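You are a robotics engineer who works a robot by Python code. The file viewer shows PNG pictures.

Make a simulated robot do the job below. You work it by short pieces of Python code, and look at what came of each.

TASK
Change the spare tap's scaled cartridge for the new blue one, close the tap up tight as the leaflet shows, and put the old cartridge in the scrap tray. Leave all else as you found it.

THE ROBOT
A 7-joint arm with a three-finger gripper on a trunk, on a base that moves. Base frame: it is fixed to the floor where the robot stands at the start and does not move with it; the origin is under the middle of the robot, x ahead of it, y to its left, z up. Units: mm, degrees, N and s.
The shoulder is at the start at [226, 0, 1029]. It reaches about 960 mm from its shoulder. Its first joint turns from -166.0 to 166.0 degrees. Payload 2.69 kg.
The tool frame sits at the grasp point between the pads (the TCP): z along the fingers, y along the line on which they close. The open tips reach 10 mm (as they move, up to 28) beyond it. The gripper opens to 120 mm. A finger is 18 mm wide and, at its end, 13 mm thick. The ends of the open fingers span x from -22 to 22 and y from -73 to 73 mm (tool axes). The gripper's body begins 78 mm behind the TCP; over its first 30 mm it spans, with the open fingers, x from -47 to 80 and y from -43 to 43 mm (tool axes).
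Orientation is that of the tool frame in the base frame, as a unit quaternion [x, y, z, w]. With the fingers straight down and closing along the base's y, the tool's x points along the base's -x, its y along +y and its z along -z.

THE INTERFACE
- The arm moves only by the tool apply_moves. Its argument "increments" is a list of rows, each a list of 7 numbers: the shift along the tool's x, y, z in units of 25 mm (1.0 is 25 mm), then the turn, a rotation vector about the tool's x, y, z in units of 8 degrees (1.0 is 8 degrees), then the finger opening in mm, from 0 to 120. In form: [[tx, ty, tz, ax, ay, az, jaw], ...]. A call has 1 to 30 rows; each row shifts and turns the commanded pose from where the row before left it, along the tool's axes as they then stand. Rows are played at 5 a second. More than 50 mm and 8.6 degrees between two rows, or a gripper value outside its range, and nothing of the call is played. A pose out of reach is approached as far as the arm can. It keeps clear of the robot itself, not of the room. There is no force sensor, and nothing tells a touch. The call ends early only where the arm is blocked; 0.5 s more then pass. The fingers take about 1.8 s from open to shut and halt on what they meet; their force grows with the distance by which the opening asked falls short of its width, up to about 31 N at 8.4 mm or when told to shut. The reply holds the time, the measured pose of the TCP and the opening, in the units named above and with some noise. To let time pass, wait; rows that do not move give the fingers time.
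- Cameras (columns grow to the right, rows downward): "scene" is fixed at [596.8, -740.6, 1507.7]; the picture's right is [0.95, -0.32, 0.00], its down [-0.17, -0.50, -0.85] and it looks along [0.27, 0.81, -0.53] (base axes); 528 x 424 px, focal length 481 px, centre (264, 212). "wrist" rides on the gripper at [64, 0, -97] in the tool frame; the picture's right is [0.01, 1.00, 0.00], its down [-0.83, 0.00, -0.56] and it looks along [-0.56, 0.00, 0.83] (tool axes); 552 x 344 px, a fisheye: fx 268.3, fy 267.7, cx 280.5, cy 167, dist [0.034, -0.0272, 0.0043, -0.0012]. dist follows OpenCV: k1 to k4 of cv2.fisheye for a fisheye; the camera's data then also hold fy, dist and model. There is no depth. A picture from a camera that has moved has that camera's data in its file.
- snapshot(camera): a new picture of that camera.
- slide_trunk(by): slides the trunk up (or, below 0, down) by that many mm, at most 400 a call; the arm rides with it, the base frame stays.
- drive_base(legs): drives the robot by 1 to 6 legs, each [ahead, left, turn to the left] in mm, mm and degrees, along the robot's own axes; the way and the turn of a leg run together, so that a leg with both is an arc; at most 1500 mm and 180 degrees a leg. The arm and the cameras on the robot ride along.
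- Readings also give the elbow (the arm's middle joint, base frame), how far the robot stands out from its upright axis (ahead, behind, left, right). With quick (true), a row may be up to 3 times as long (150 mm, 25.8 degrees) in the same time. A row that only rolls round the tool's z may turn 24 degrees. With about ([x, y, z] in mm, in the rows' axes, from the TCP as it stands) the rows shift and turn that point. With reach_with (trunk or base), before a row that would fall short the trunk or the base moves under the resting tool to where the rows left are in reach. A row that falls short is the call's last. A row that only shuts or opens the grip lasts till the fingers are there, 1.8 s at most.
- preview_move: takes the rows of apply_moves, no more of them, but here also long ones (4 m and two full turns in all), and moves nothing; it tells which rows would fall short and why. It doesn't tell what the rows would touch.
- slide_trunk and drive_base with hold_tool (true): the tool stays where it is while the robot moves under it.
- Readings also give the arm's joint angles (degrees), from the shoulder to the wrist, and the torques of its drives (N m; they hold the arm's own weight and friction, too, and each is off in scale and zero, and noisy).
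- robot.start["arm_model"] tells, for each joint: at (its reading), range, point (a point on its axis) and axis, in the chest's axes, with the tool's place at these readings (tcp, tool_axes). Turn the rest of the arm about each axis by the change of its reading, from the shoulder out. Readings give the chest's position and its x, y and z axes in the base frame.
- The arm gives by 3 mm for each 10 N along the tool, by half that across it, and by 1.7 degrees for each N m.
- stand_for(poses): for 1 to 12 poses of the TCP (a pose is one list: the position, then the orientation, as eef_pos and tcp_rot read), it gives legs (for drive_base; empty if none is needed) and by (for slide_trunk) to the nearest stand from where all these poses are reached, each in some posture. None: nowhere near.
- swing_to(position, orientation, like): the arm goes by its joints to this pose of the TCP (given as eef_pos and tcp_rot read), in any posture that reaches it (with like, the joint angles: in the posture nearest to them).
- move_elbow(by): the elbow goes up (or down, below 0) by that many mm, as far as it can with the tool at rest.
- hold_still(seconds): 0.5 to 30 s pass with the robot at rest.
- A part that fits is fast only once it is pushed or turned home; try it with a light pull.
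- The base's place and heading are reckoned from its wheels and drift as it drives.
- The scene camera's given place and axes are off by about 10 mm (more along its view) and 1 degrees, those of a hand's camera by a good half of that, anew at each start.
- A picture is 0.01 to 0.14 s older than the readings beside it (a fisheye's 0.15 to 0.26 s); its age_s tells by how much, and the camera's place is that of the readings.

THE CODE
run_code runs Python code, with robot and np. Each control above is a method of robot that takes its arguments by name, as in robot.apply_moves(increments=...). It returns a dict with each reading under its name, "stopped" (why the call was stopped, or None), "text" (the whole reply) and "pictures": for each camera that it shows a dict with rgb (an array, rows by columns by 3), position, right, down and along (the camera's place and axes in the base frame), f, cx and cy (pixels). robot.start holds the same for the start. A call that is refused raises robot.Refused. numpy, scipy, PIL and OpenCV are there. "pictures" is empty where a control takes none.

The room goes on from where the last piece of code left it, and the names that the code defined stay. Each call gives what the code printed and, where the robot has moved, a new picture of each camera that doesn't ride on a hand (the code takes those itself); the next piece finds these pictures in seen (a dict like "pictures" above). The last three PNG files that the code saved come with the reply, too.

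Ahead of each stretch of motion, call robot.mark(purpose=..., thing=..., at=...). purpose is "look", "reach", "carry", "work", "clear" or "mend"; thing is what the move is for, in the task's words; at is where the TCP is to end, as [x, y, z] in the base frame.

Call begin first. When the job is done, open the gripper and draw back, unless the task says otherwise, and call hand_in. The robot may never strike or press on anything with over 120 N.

Request:
begin()

```text
The code runs in /workdir/runs/start0.
time_s: 0.0
eef_pos: [472.2, -197.2, 1046.5]
tcp_rot: [-0.001, 1.0, 0.0, 0.0]
finger_gap: 119.9
joint angles: [-28.1, 107.0, 54.6, 123.0, -125.1, -107.7, -106.1]
joint torques: [0.36, 11.97, -7.66, -3.98, -0.01, -0.07, 0.03]
elbow: [536.4, 134.2, 1152.6]
trunk travel left (down, up): [-606.0, 7.0]
robot x, y, heading: [2.9, -0.3, -0.1]
stands out: [611.0, 306.0, 306.0, 306.0]
chest position: [126.4, -0.1, 1029.2]
chest axes: [[1.0, 0.0, 0.0], [0.0, 1.0, 0.0], [0.0, 0.0, 1.0]]
at 0 s; pictures: scene
```

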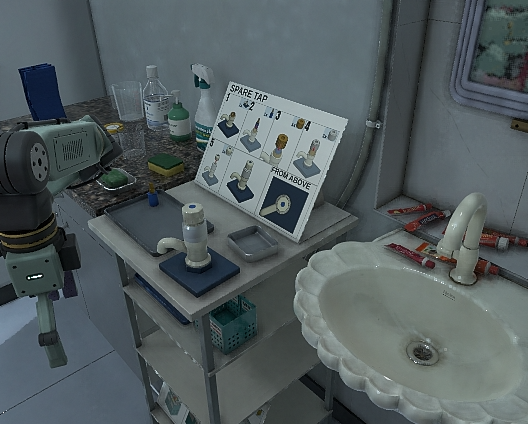

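```python
from PIL import Image
import cv2, json
print({k:v for k,v in robot.start.items() if k not in('pictures','text')})
s=robot.snapshot(camera="scene")['pictures']['scene']
w=robot.snapshot(camera="wrist")['pictures']['wrist']
for p in (s,w): print({k:v for k,v in p.items() if k!='rgb'})
def save(a,name,box=None,z=2):
    if box: a=a[box[1]:box[3],box[0]:box[2]]
    Image.fromarray(cv2.resize(a,None,fx=z,fy=z,interpolation=cv2.INTER_CUBIC)).save(name)
save(s['rgb'],'a.png',(185,70,365,250),6)
save(s['rgb'],'b.png',(85,160,305,320),5)
save(w['rgb'],'c.png',None,2)
```

```text
{'stopped': None, 'time_s': 0.0, 'eef_pos': [472.2, -197.2, 1046.5], 'tcp_rot': [-0.001, 1.0, 0.0, 0.0], 'finger_gap': 119.9, 'joint angles': [-28.1, 107.0, 54.6, 123.0, -125.1, -107.7, -106.1], 'joint torques': [0.36, 11.97, -7.66, -3.98, -0.01, -0.07, 0.03], 'elbow': [536.4, 134.2, 1152.6], 'trunk travel left (down, up)': [-606.0, 7.0], 'robot x, y, heading': [2.9, -0.3, -0.1], 'stands out': [611.0, 306.0, 306.0, 306.0], 'chest position': [126.4, -0.1, 1029.2], 'chest axes': [[1.0, 0.0, 0.0], [0.0, 1.0, 0.0], [0.0, 0.0, 1.0]], 'arm_model': {'at': [-28.12, 107.02, 54.58, 123.04, -125.1, -107.75, -106.07], 'range': [[-164.0, 164.0], [-66.0, 124.0], [-147.0, 147.0], [2.0, 147.0], [-164.0, 164.0], [-115.0, 115.0], [-172.0, 172.0]], 'point': [[100.0, 0.0, 100.0], [100.0, 0.0, 0.0], [191.1, 48.7, 31.6], [411.9, 134.1, 124.9], [411.0, 26.6, 179.4], [346.5, -197.5, 254.0], [346.5, -197.5, 184.0]], 'axis': [[0.0, 0.0, -1.0], [0.4713, -0.882, 0.0], [0.8433, 0.4507, 0.2927], [0.4835, -0.3988, -0.7792], [-0.2633, -0.9152, 0.305], [-0.961, 0.2765, 0.0001], [-0.0002, -0.0002, -1.0]], 'slides': [False, False, False, False, False, False, False], 'tcp': [346.5, -197.5, 18.6], 'tool_axes': [[-1.0, -0.0004, 0.0002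], [-0.0004, 1.0, -0.0002], [-0.0002, -0.0002, -1.0]]}}
{'position': array([ 596.8, -740.6, 1507.7]), 'right': array([ 0.9481, -0.3181,  0.    ]), 'down': array([-0.1677, -0.4999, -0.8497]), 'along': array([ 0.2703,  0.8056, -0.5273]), 'f': 480.9, 'cx': 264.0, 'cy': 212.0, 'age_s': 0.065}
{'position': array([ 409.3, -198.6, 1145.6]), 'right': array([-4.9e-03,  1.0e+00, -5.0e-04]), 'down': array([0.8308, 0.0043, 0.5565]), 'along': array([ 0.5565,  0.0023, -0.8308]), 'f': 268.3, 'cx': 280.5, 'cy': 167.0, 'fy': 267.7, 'dist': array([ 0.034 , -0.0272,  0.0043, -0.0012]), 'model': 'fisheye', 'age_s': 0.192}
at 0 s; pictures: a.png, b.png, c.png
```

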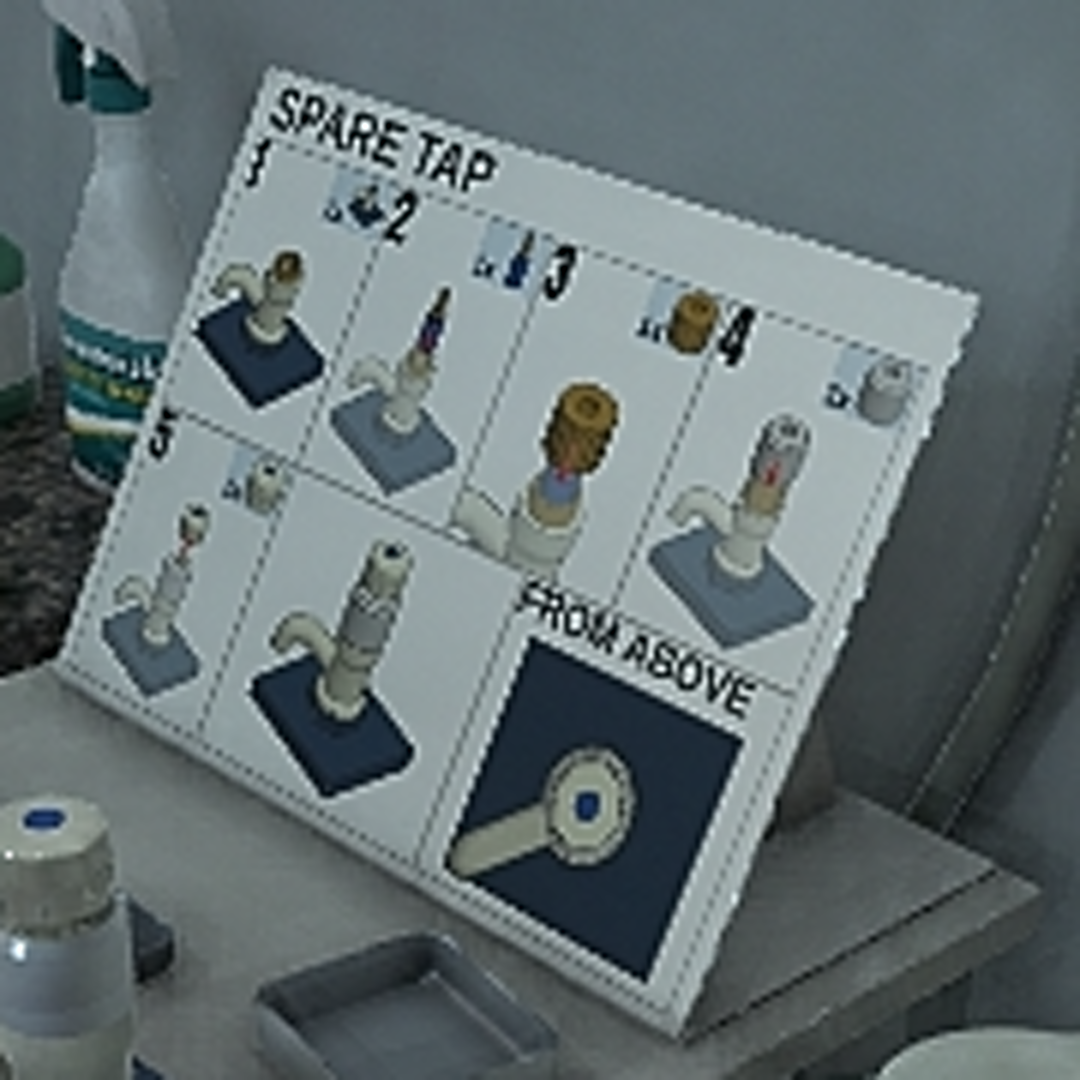

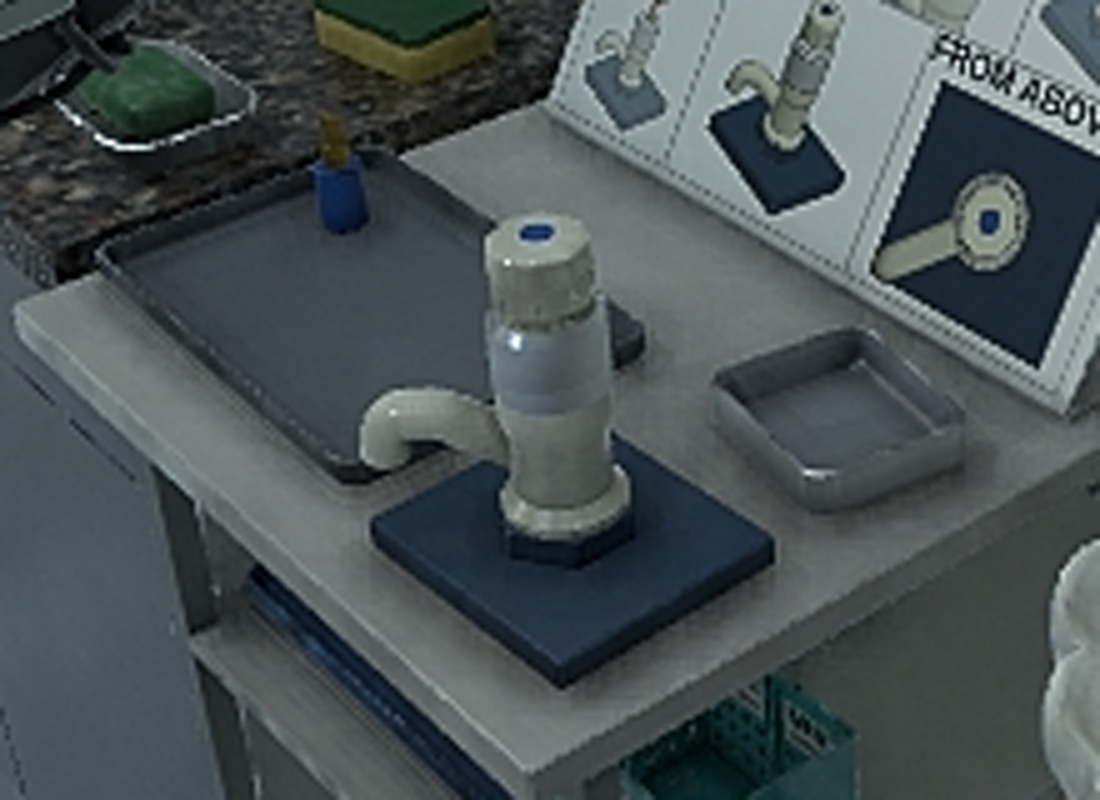

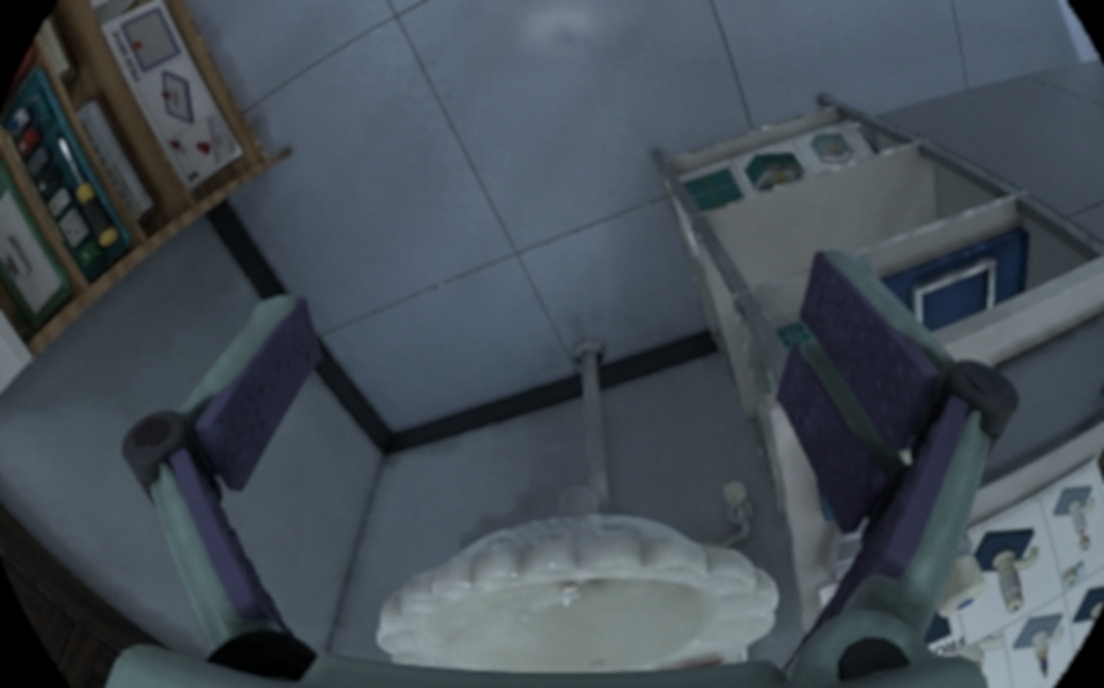

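```python
def avg(cam,n=8):
    ps=[robot.snapshot(camera=cam)['pictures'][cam] for _ in range(n)]
    p=dict(ps[-1]); p['rgb']=np.mean([q['rgb'].astype(float) for q in ps],0)
    for k in ('position','right','down','along'): p[k]=np.mean([q[k] for q in ps],0)
    return p
def u8(a): return np.clip(a,0,255).astype(np.uint8)
S0=avg('scene',12)
src=np.float32([[185+270/6,70+68/6],[185+980/6,70+295/6],[185+680/6,70+1035/6],[185+58/6,70+668/6]])
dst=np.float32([[0,0],[1400,0],[1400,1100],[0,1100]])
H=cv2.getPerspectiveTransform(src-0.5,dst)
Image.fromarray(u8(cv2.warpPerspective(S0['rgb'].astype(np.float32)*1.3,H,(1400,1100),flags=cv2.INTER_LANCZOS4))).save('a.png')
save(u8(S0['rgb']*1.4),'b.png',(140,175,260,305),9)
save(u8(S0['rgb']*1.4),'c.png',None,2.5)
```

```text
at 0 s; pictures: a.png, b.png, c.png
```

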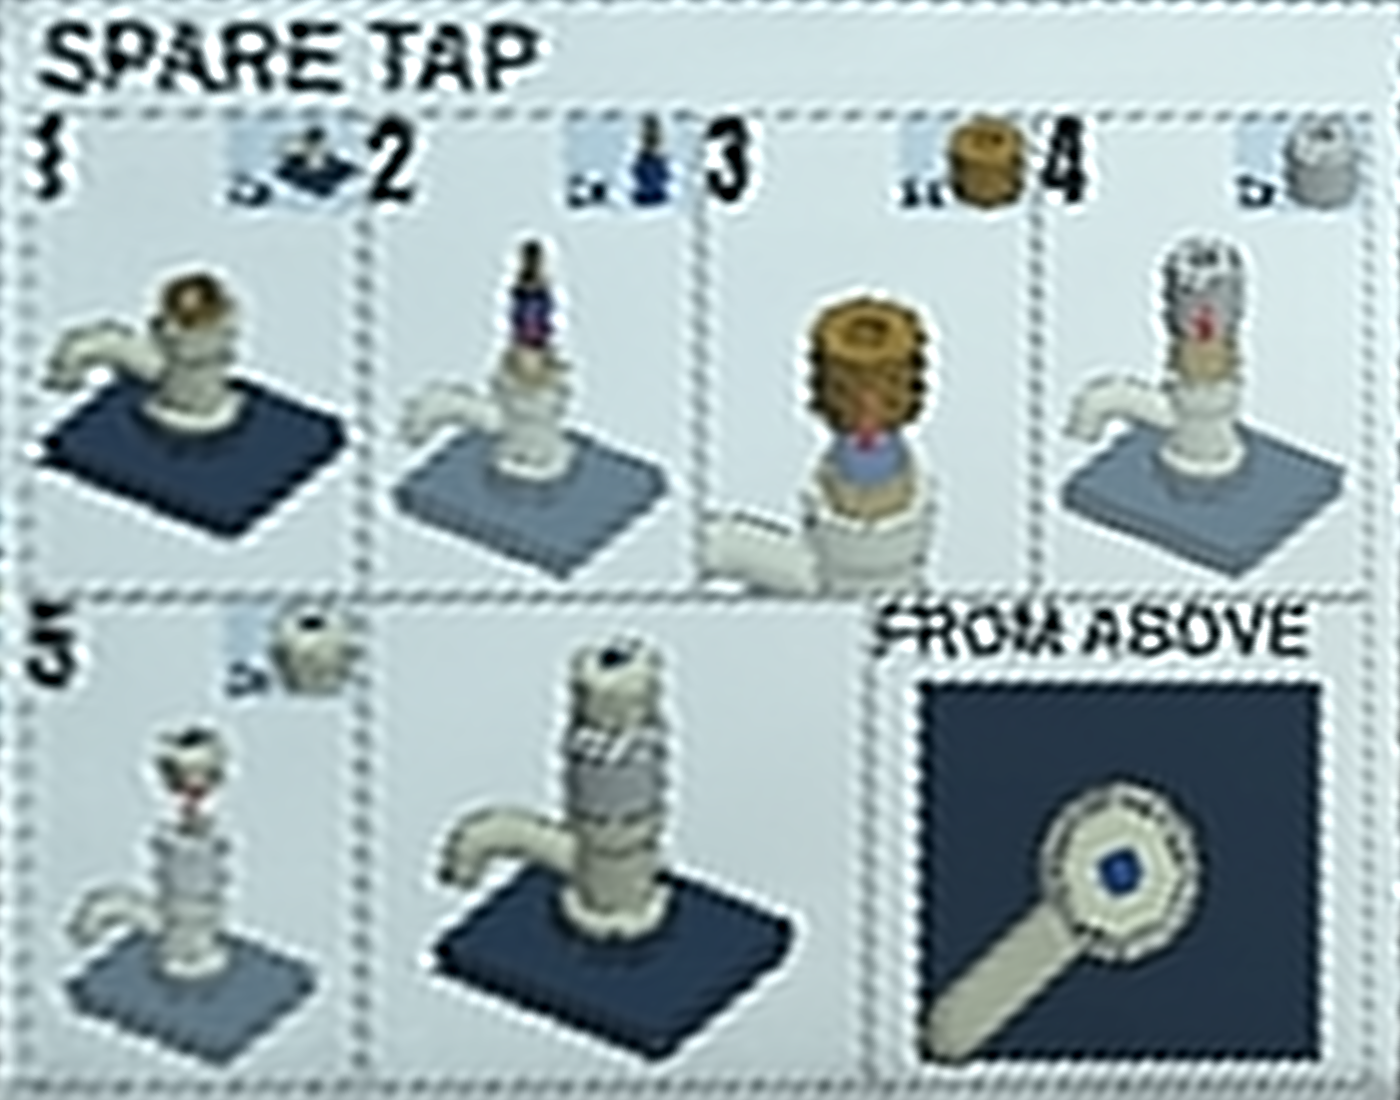

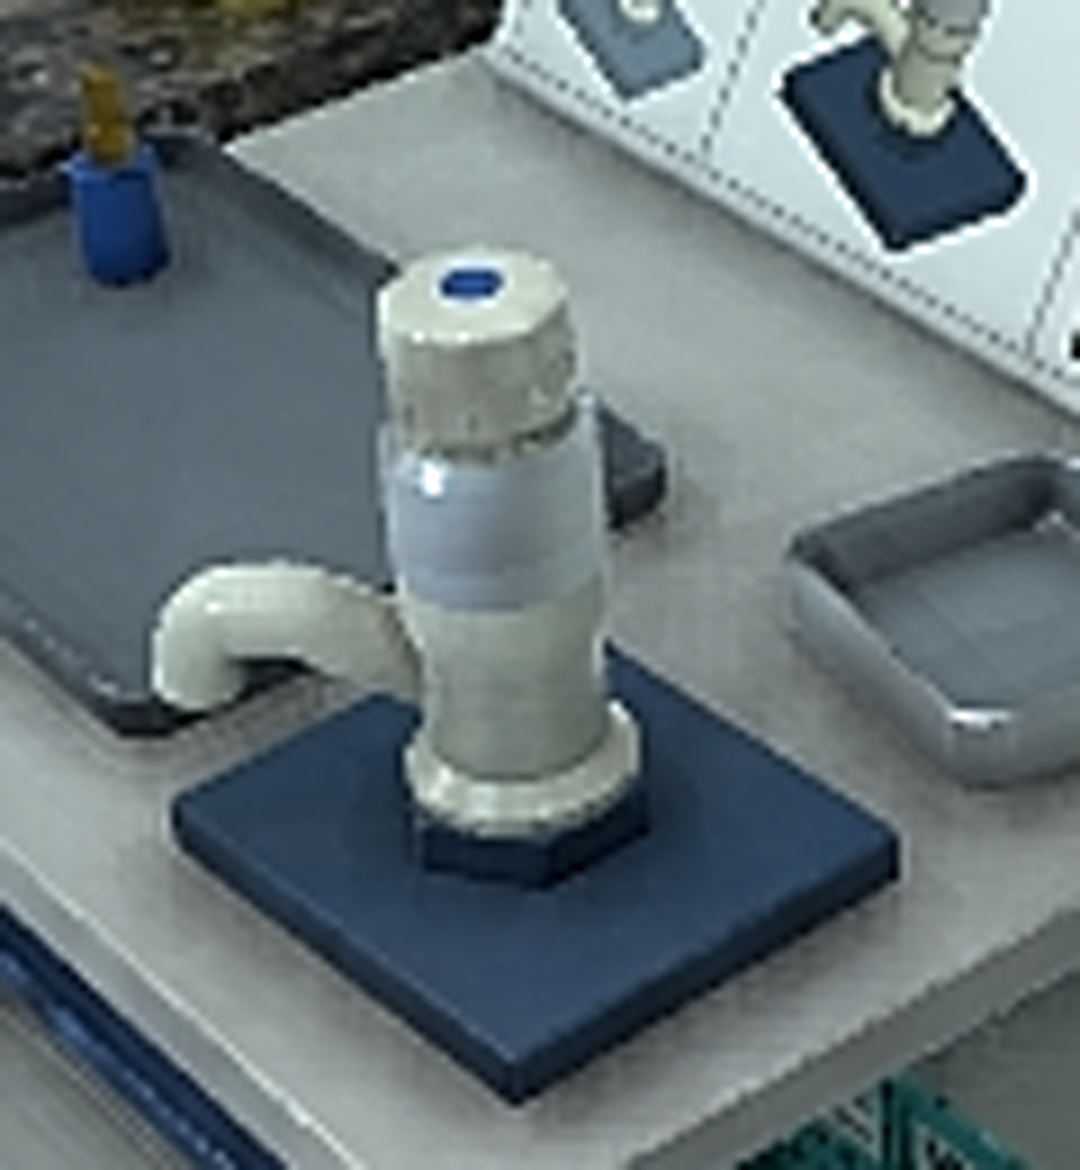

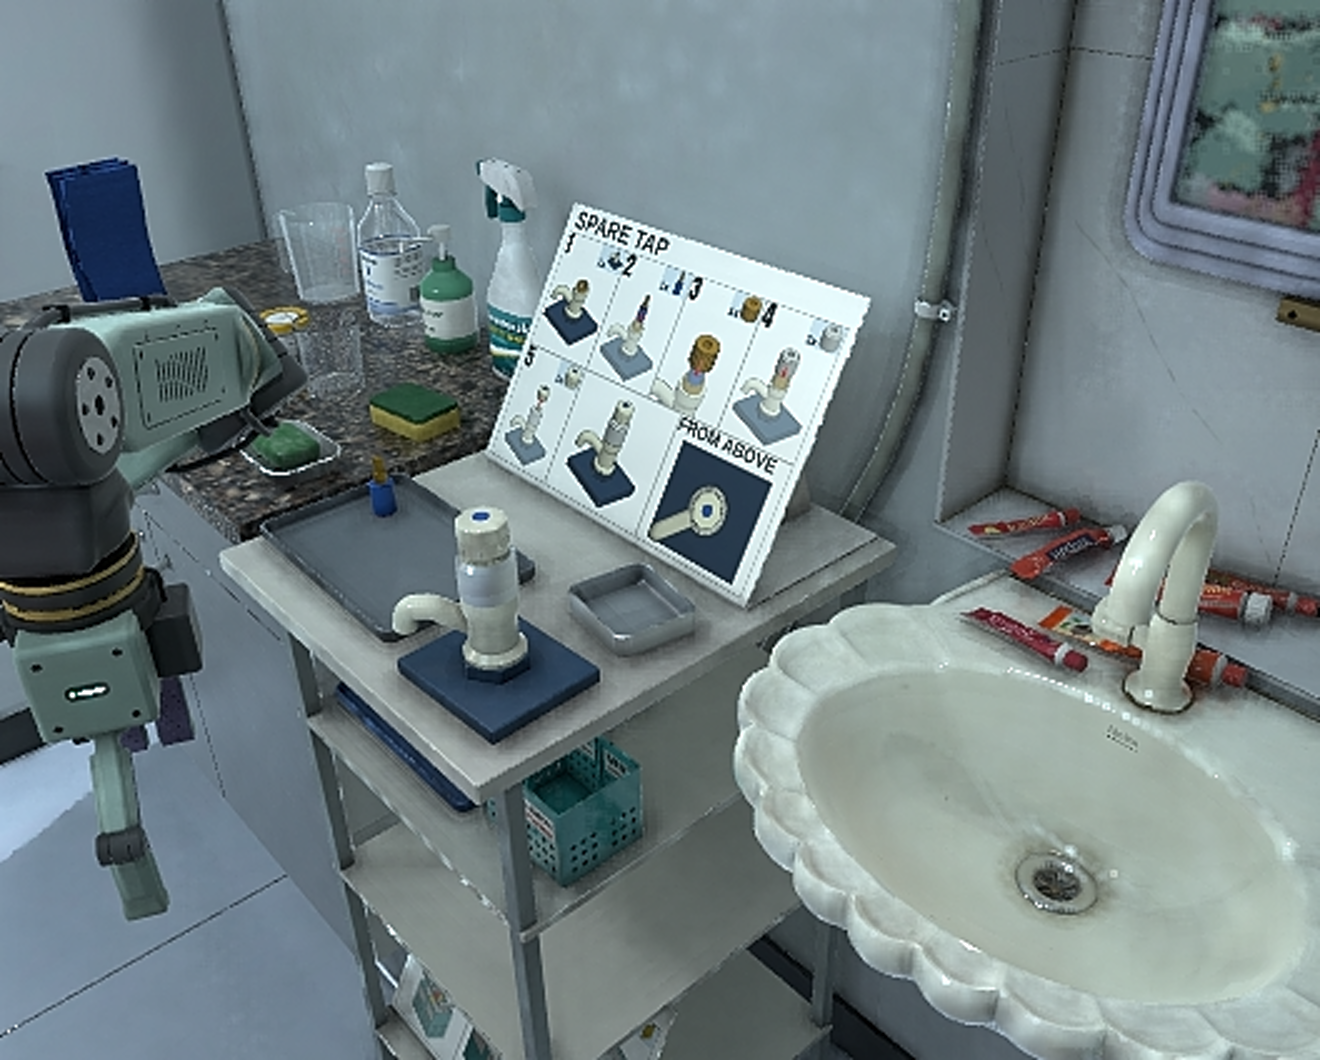

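```python
from scipy.spatial.transform import Rotation as Rot
from scipy.optimize import least_squares
W0=avg('wrist',8)
def Rc(p):
    M=np.array([p['right'],p['down'],p['along']],float).T
    U,_,V=np.linalg.svd(M); return U@V
def ray(p,u,v):
    if 'dist' in p:
        K=np.array([[p['f'],0,p['cx']],[0,p['fy'],p['cy']],[0,0,1.]])
        x=(u-p['cx'])/p['f']; y=(v-p['cy'])/p['fy']; td=np.hypot(x,y); t=td; k=p['dist']
        for _ in range(30): t=td/(1+k[0]*t**2+k[1]*t**4+k[2]*t**6+k[3]*t**8)
        d=np.array([np.sin(t)*x/max(td,1e-9),np.sin(t)*y/max(td,1e-9),np.cos(t)])
    else:
        d=np.array([(u-p['cx'])/p['f'],(v-p['cy'])/p['f'],1]); d/=np.linalg.norm(d)
    return np.array(p['position'],float),Rc(p)@d
def proj(p,X):
    X=np.atleast_2d(X); c=(X-p['position'])@Rc(p)
    if 'dist' in p:
        r=np.hypot(c[:,0],c[:,1]); t=np.arctan2(r,c[:,2]); k=p['dist']
        td=t*(1+k[0]*t**2+k[1]*t**4+k[2]*t**6+k[3]*t**8)
        return np.stack([p['cx']+p['f']*td*c[:,0]/np.maximum(r,1e-9),p['cy']+p['fy']*td*c[:,1]/np.maximum(r,1e-9)],1)
    return np.stack([p['cx']+p['f']*c[:,0]/c[:,2],p['cy']+p['f']*c[:,1]/c[:,2]],1)
def atz(p,u,v,z):
    o,d=ray(p,u,v); return o+d*(z-o[2])/d[2]
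def tri(*obs):
    A=np.zeros((3,3)); b=np.zeros(3); rs=[ray(*o) for o in obs]
    for o,d in rs:
        P=np.eye(3)-np.outer(d,d); A+=P; b+=P@o
    X=np.linalg.solve(A,b)
    return X,[round(float(np.linalg.norm(np.cross(X-o,d))),1) for o,d in rs]
np.set_printoptions(precision=1,suppress=True)
from PIL import ImageDraw
def crop(p,name,box,z=6,g=1.3,pts=None,step=10):
    a=u8(p['rgb']*g)[box[1]:box[3],box[0]:box[2]]
    im=Image.fromarray(cv2.resize(a,None,fx=z,fy=z,interpolation=cv2.INTER_CUBIC)); d=ImageDraw.Draw(im)
    for u in range(-(-box[0]//step)*step,box[2],step):
        x=(u-box[0]+.5)*z; d.line([x,0,x,8],fill='yellow'); d.text((x+2,8),str(u),fill='yellow')
    for v in range(-(-box[1]//step)*step,box[3],step):
        y=(v-box[1]+.5)*z; d.line([0,y,8,y],fill='yellow'); d.text((10,y-4),str(v),fill='yellow')
    if pts is not None:
        for u,v in pts:
            x=(u-box[0]+.5)*z; y=(v-box[1]+.5)*z; d.ellipse([x-1.5,y-1.5,x+1.5,y+1.5],fill='red')
    im.save(name)
crop(W0,'a.png',(380,180,552,344),6,1.6)
crop(S0,'b.png',(80,160,370,330),4)
```

```text
at 0 s; pictures: a.png, b.png
```

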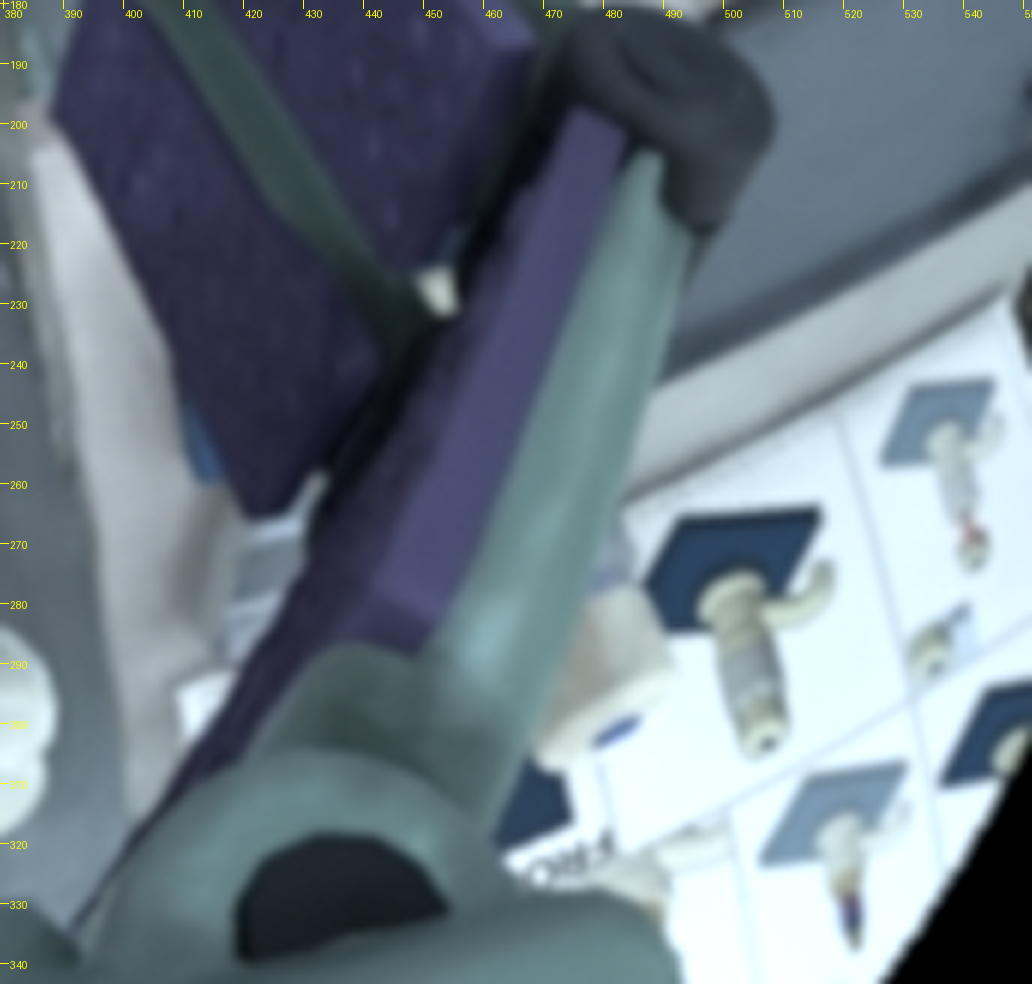

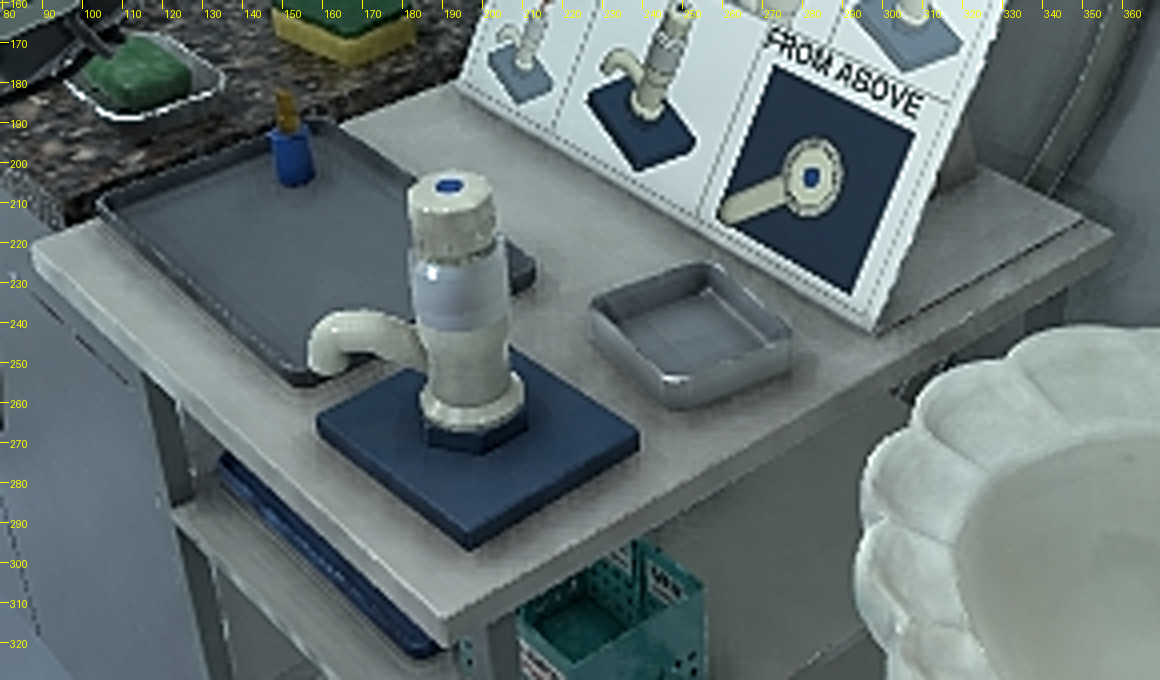

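```python
print('dot',tri((S0,191.8,205.9),(W0,482.2,301.3)))
print('corner',tri((S0,190.5,313.5),(W0,385,204.5)))
print('leaflet BL',tri((S0,194,180.5),(W0,548,229)))
print('leaflet plate corner',tri((S0,239,202),(W0,493,265)), tri((S0,226,185),(W0,516,264)))
print('leaf BR',tri((S0,298,242),(W0,409,294)))
for z in (870,890):
  print(z)
  for n,uv in dict(c1=(190.5,313.5),c2=(87.5,221),c3=(357,217),cart=(153,202.5),plate1=(197,297),plate2=(158.5,268),plate3=(239,272),scrap=(252,245),tray1=(155,256),tray2=(103,212),tray3=(213,229),tray4=(160,191),lf1=(194,181),lf2=(298,242)).items(): print(n,atz(S0,*uv,z))
```

```text
dot (array([ 720.5,   85.4, 1017.7]), [5.4, 5.4])
corner (array([682.5, -32.3, 841.5]), [1.8, 1.8])
leaflet BL (array([794.8, 502.7, 854.8]), [9.2, 9.2])
leaflet plate corner (array([881.4, 321.3, 865.3]), [6.5, 6.5]) (array([861. , 377.8, 891.6]), [7.6, 7.6])
leaf BR (array([965.6, 109.2, 856.2]), [3.4, 3.4])
870
c1 [678.  -64.9 870. ]
c2 [501.9 331.2 870. ]
c3 [1134.3  138.3  870. ]
cart [665.2 369.7 870. ]
plate1 [699.  -23.8 870. ]
plate2 [640.3  91.5 870. ]
plate3 [798.3  24.4 870. ]
scrap [852.8 107.9 870. ]
tray1 [639.  136.3 870. ]
tray2 [539.8 362.5 870. ]
tray3 [784.2 199.5 870. ]
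tray4 [691.2 425.3 870. ]
lf1 [789.9 452.6 870. ]
lf2 [956.   85.7 870. ]
890
c1 [675.5 -86.1 890. ]
c2 [504.9 297.6 890. ]
c3 [1117.5  110.7  890. ]
cart [663.1 334.9 890. ]
plate1 [695.8 -46.3 890. ]
plate2 [639.   65.4 890. ]
plate3 [791.9   0.4 890. ]
scrap [844.8  81.3 890. ]
tray1 [637.7 108.8 890. ]
tray2 [541.6 327.9 890. ]
tray3 [778.4 170.  890. ]
tray4 [688.3 388.7 890. ]
lf1 [783.9 415.2 890. ]
lf2 [944.7  59.8 890. ]
at 0 s; pictures: none, as the robot has not moved
```

```python
r=robot.snapshot(camera='wrist'); print(r.keys()); print(r['text'])
P=[robot.snapshot(camera='wrist') for _ in range(8)]
print(np.array([p['pictures']['wrist']['position'] for p in P]))
np.set_printoptions(precision=4)
print(np.array([p['pictures']['wrist']['along'] for p in P]))
np.set_printoptions(precision=1)
AM=robot.start['arm_model']
def Rdown(yaw): return Rot.from_euler('z',yaw,degrees=True)*Rot.from_quat([0,1,0,0])
def rel(p0,R0,p1,R1,jaw):
    return list(R0.inv().apply(np.array(p1)-p0)/25)+list(np.degrees((R0.inv()*R1).as_rotvec())/8)+[jaw]
p0=np.array(robot.start['eef_pos']); R0=Rot.from_quat(robot.start['tcp_rot'])
for yaw in (-60,24,100):
    print(robot.preview_move(increments=[rel(p0,R0,[720,85,1100],Rdown(yaw),120),[0,0,4,0,0,0,120]])['text'])
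```

```text
dict_keys(['stopped', 'text', 'taken', 'pictures'])
taken
[[ 409.3 -198.6 1145.6]
 [ 409.3 -198.6 1145.6]
 [ 409.3 -198.6 1145.6]
 [ 409.3 -198.6 1145.6]
 [ 409.3 -198.6 1145.6]
 [ 409.3 -198.6 1145.6]
 [ 409.3 -198.6 1145.6]
 [ 409.3 -198.6 1145.6]]
[[ 0.5565  0.0023 -0.8308]
 [ 0.5565  0.0023 -0.8308]
 [ 0.5565  0.0023 -0.8308]
 [ 0.5565  0.0023 -0.8308]
 [ 0.5565  0.0023 -0.8308]
 [ 0.5565  0.0023 -0.8308]
 [ 0.5565  0.0023 -0.8308]
 [ 0.5565  0.0023 -0.8308]]
every row is in reach
every row is in reach
every row is in reach
at 0 s; pictures: scene
```

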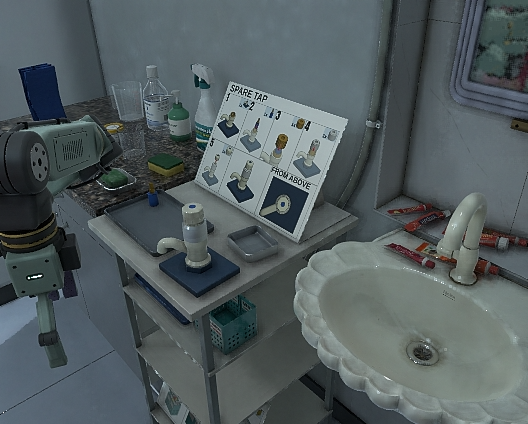

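```python
LOG=[]
cmd=np.array([472.6,-197.5,1047.4,0.0,120.0])   # x,y,z,yaw,jaw as commanded
def yaw_of(q):
    M=(Rot.from_quat(q)*Rot.from_quat([0,1,0,0]).inv()); return M.as_euler('zyx',degrees=True)
def prof(t):
    t=np.clip(t,0,1); return 0.5*t+0.5*(t*t*(3-2*t)) if False else np.where(t<.25,t*t/.375,np.where(t>.75,1-(1-t)**2/.375,(t-.125)/.75))
def plan(wps,start=None,v=32.,w=8.4,lap=0.3):
    # wps: (x,y,z,yaw,jaw[,speed[,overlap with the leg before]])
    cur=np.array(cmd if start is None else start,float); s0=cur.copy(); legs=[]; t=0; prevT=0
    for wp in wps:
        tgt=np.array([cur[i] if wp[i] is None else wp[i] for i in range(5)],float); d=tgt-cur
        vv=wp[5] if len(wp)>5 and wp[5] else v
        ov=wp[6] if len(wp)>6 else lap
        T=max(np.linalg.norm(d[:3])/vv/.75,abs(d[3])/w/.75,abs(d[4])/13.,2)
        t0=t-min(ov*min(T,prevT),.25*prevT+.25*T)
        legs.append((t0,T,d)); t=t0+T; prevT=T; cur=tgt
    n=int(np.ceil(t-1e-6))
    return [s0+sum(d*prof((k*t/n-t0)/T) for t0,T,d in legs) for k in range(1,n+1)]
def rows_of(poses,start):
    rows=[]; a=np.array(start,float)
    for b in poses:
        rows.append([float(x) for x in rel(a[:3],Rdown(a[3]),b[:3],Rdown(b[3]),float(np.clip(b[4],0,120)))]); a=b
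    return rows
def report(r):
    e=yaw_of(r['tcp_rot']); dy=(e[0]-cmd[3]+180)%360-180
    print('t',r['time_s'],'cmd',cmd,'meas',r['eef_pos'],'d',np.array(r['eef_pos'])-cmd[:3],'dyaw %.2f tilt %.2f %.2f'%(dy,e[1],e[2]),'gap',r['finger_gap'],'stop',r['stopped'])
    print('   q',r['joint angles'],'tq',r['joint torques'],'chest z',r['chest position'][2])
def play(poses,quiet=False):
    global cmd,last
    poses=[np.array(p,float) for p in poses]
    for i in range(0,len(poses),30):
        ch=poses[i:i+30]; rows=rows_of(ch,cmd)
        r=robot.apply_moves(increments=rows); cmd=ch[-1].copy(); last=r
        LOG.append((cmd.copy(),{k:v for k,v in r.items() if k!='pictures'}))
        if not quiet: report(r)
        if r['stopped']: print(r['text']); raise RuntimeError('stopped')
    return r
def go(*wps,**k): return play(plan(wps,**k))
PICS={}
def shot(name,n=4):
    p=avg('wrist',n); p['cmd']=cmd.copy(); p['eef']=np.array(last['eef_pos']); p['quat']=np.array(last['tcp_rot']); p['gap']=last['finger_gap']; PICS[name]=p; return p
robot.mark(purpose="reach",thing="the tap's knob",at=[720,85,1020])
r=go((640,40,1110,24,120))
print(r['text']); print(r['pictures'].keys())
p=shot('A'); print(p['position'],p['eef']+Rot.from_quat(p['quat']).apply([64,0,-97]))
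save(u8(p['rgb'][::-1,::-1]*1.2),'a.png',None,2.5)
```

```text
t 3.0 cmd [ 640.   40. 1110.   24.  120.] meas [641.2, 40.3, 1111.0] d [1.2 0.3 1. ] dyaw 0.01 tilt -0.22 0.05 gap 119.9 stop None
   q [-61.7, 114.4, 60.8, 98.5, -120.7, -112.3, -73.4] tq [0.75, 14.1, -8.88, -3.01, 0.11, -0.01, -0.03] chest z 1029.1
time_s: 3.0
eef_pos: [641.2, 40.3, 1111.0]
tcp_rot: [-0.208, 0.978, 0.0, 0.002]
finger_gap: 119.9
joint angles: [-61.7, 114.4, 60.8, 98.5, -120.7, -112.3, -73.4]
joint torques: [0.75, 14.1, -8.88, -3.01, 0.11, -0.01, -0.03]
elbow: [404.5, 268.1, 1191.4]
joints allow a turn about the tool's z of: [240.0, -100.0]
trunk travel left (down, up): [-606.0, 7.0]
robot x, y, heading: [2.9, -0.3, -0.1]
stands out: [692.0, 306.0, 338.0, 306.0]
chest position: [126.5, -0.0, 1029.1]
chest axes: [[1.0, 0.0, -0.0001], [0.0, 1.0, -0.0001], [0.0001, 0.0001, 1.0]]
dict_keys([])
[ 581.7   12.7 1207.4] [ 582.4   14.2 1207.7]
at 3 s; pictures: scene, a.png
```

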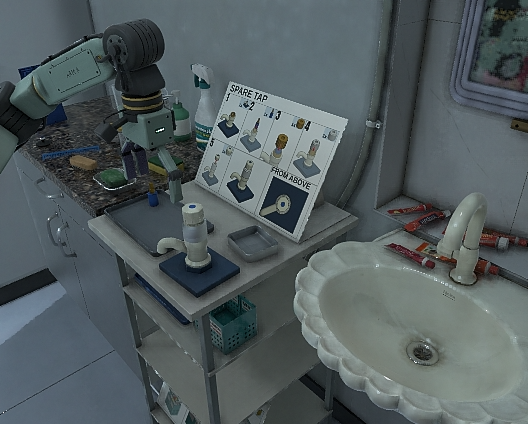

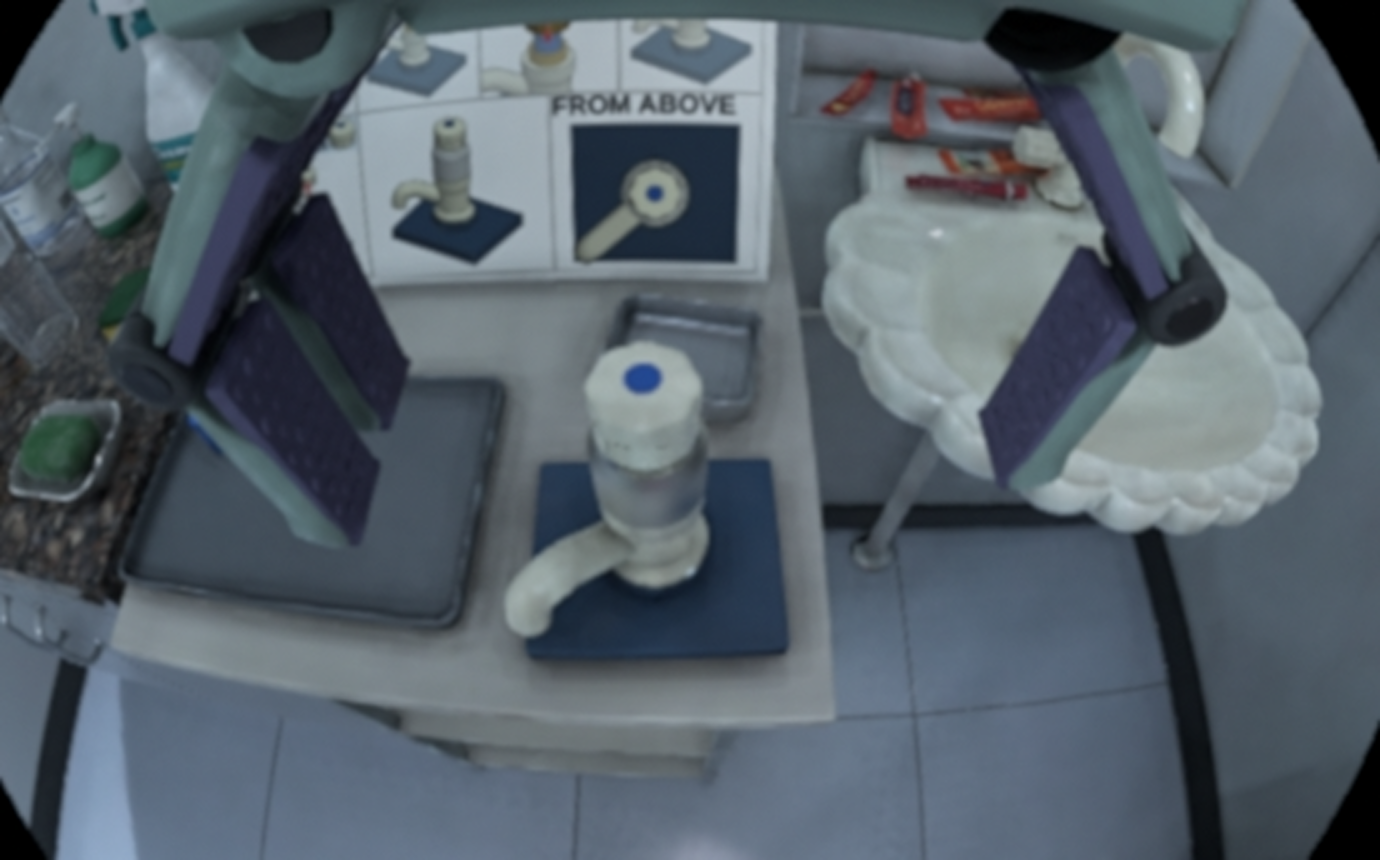

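```python
def blue_c(p,box):
    a=p['rgb'][box[1]:box[3],box[0]:box[2]]; m=a[...,2]-a[...,0]
    lo=np.percentile(m,20); hi=np.percentile(m,99); w=np.clip((m-lo)/(hi-lo)*2-0.5,0,1)
    vv,uu=np.mgrid[box[1]:box[3],box[0]:box[2]]; return (w*uu).sum()/w.sum(),(w*vv).sum()/w.sum(),w.sum()
A=PICS['A']
cA=blue_c(A,(282,182,308,203)); print(cA)
print(tri((A,*cA[:2]),(W0,482.2,301.3)), tri((A,*cA[:2]),(S0,191.8,205.9)))
def ortho(p,c,half,z,name=None,s=10,g=1.2,grid=10):
    # view from above: picture up = +x, left = +y
    n=int(2*half*s); ii,jj=np.mgrid[0:n,0:n]
    X=np.stack([c[0]+half-(ii+.5)/s,c[1]+half-(jj+.5)/s,np.full(ii.shape,float(z))],-1).reshape(-1,3)
    uv=proj(p,X).astype(np.float32).reshape(n,n,2)
    o=cv2.remap(p['rgb'].astype(np.float32),uv[...,0],uv[...,1],cv2.INTER_CUBIC)
    if name:
        im=Image.fromarray(u8(o*g)); d=ImageDraw.Draw(im)
        for x in range(int(np.ceil((c[0]-half)/grid))*grid,int(c[0]+half)+1,grid):
            d.text((2,(c[0]+half-x)*s-5),str(x),fill='yellow')
            for y in range(int(np.ceil((c[1]-half)/grid))*grid,int(c[1]+half)+1,grid):
                a,b=(c[1]+half-y)*s,(c[0]+half-x)*s; d.ellipse([a-1,b-1,a+1,b+1],fill='red')
        for y in range(int(np.ceil((c[1]-half)/grid))*grid,int(c[1]+half)+1,grid): d.text(((c[1]+half-y)*s-8,2),str(y),fill='yellow')
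        im.save(name)
    return o
D=tri((A,*cA[:2]),(W0,482.2,301.3))[0]
ortho(A,D,40,D[2],'a.png',s=12)
ortho(A,(700,180),260,848,'b.png',s=2,grid=50,g=1.5)
crop(A,'c.png',(250,80,360,220),7,1.3)
```

```text
(np.float64(294.3462464076263), np.float64(192.15316946657632), np.float64(129.3021148036254))
(array([ 714.4,   84.9, 1023.7]), [1.1, 1.1]) (array([ 723.2,   91. , 1008.7]), [0.8, 0.8])
at 3 s; pictures: a.png, b.png, c.png
```

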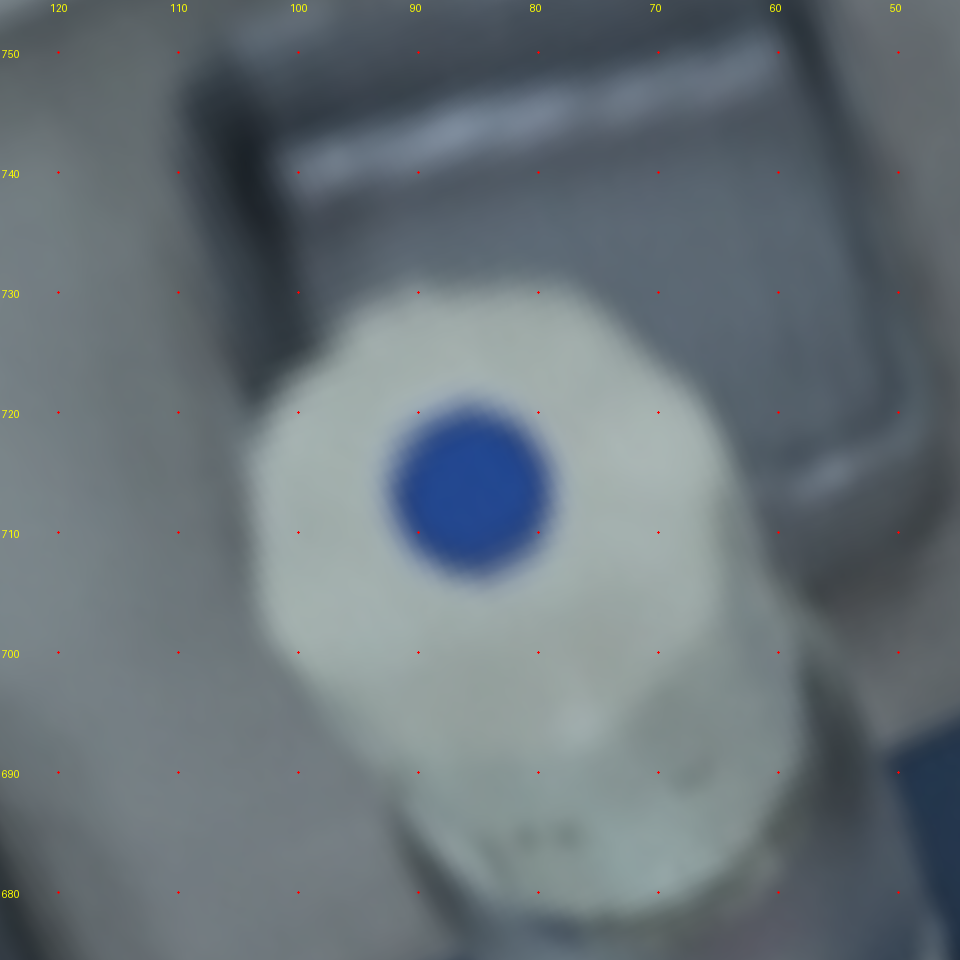

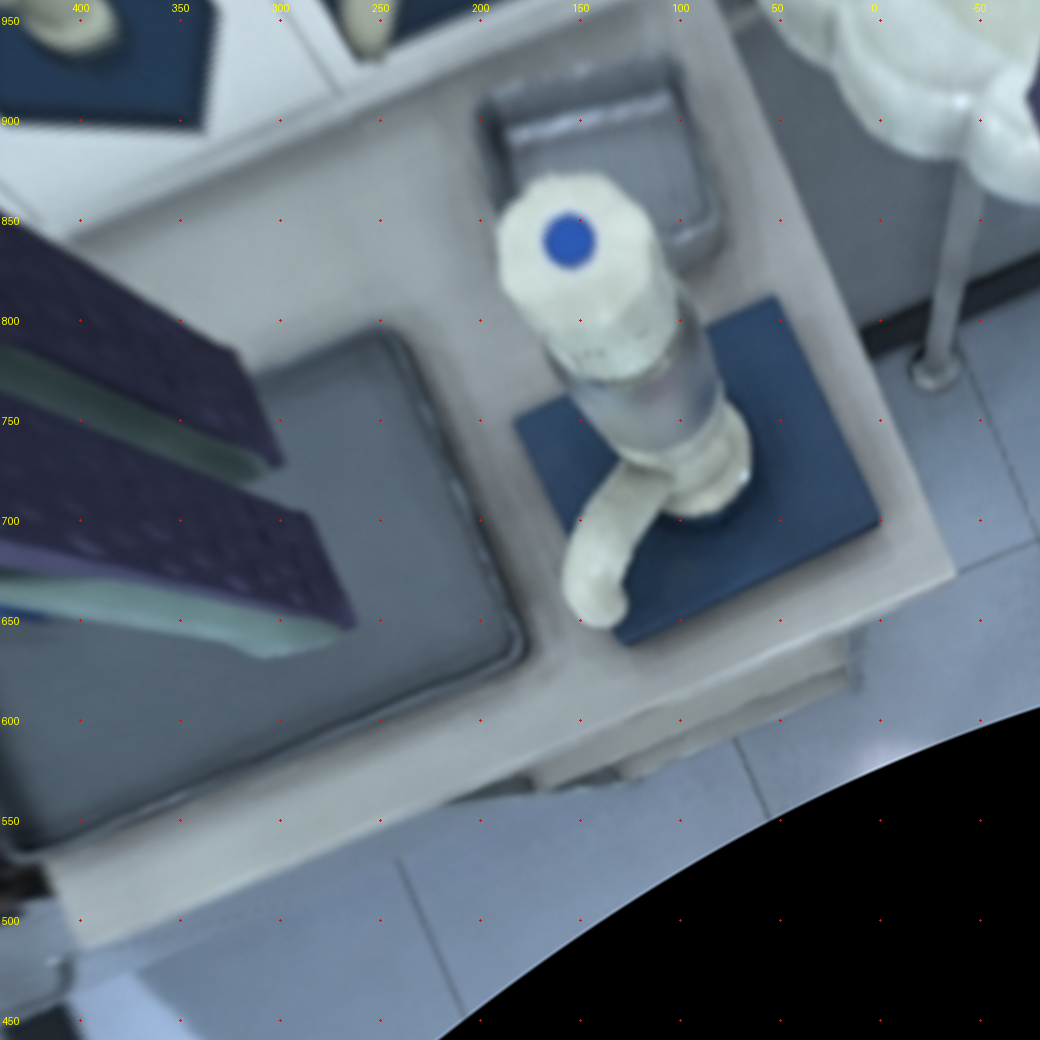

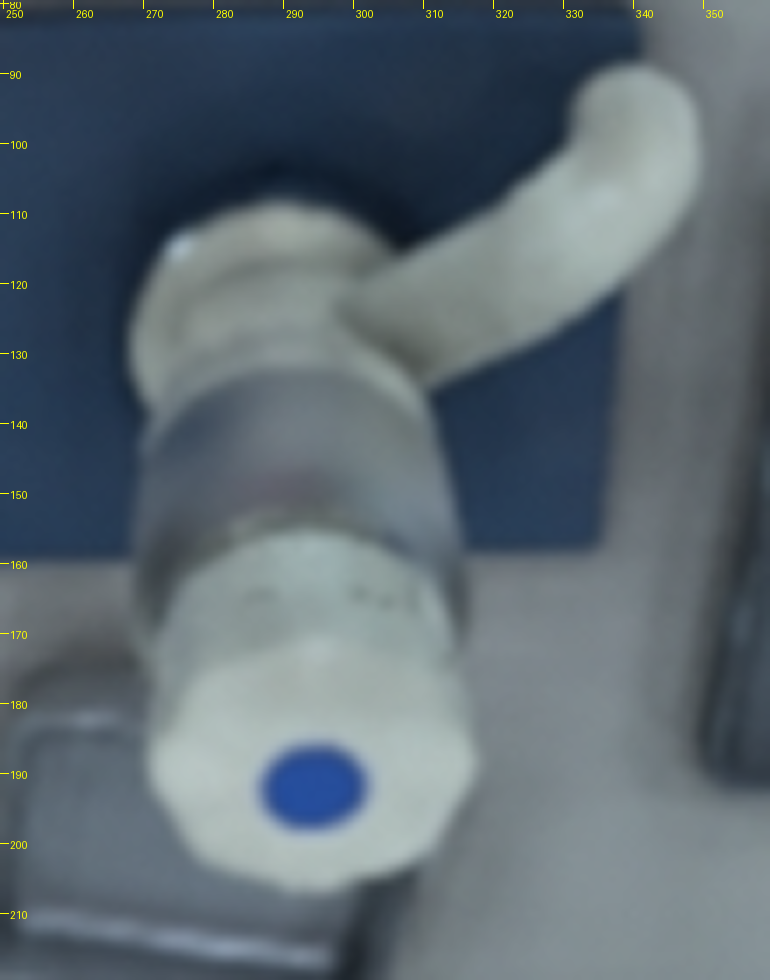

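```python
r=go((716,85,1075,46.5,70))
B=shot('B'); print(B['position'],B['eef']+Rot.from_quat(B['quat']).apply([64,0,-97]))
crop(B,'a.png',(0,0,552,344),2.6,1.3,step=20)
crop(A,'b.png',(0,0,552,344),2.6,1.3,step=20)
```

```text
t 4.3 cmd [ 716.    85.  1075.    46.5   70. ] meas [718.3, 85.4, 1075.2] d [2.3 0.4 0.2] dyaw 0.27 tilt -0.05 -0.11 gap 69.9 stop None
   q [-58.1, 113.6, 71.3, 86.5, -113.8, -108.4, -83.0] tq [0.23, 16.28, -9.5, -2.73, -0.01, -0.18, 0.11] chest z 1028.8
[ 673.8   38.2 1172.2] [ 674.4   38.9 1172.3]
at 4 s; pictures: scene, a.png, b.png
```

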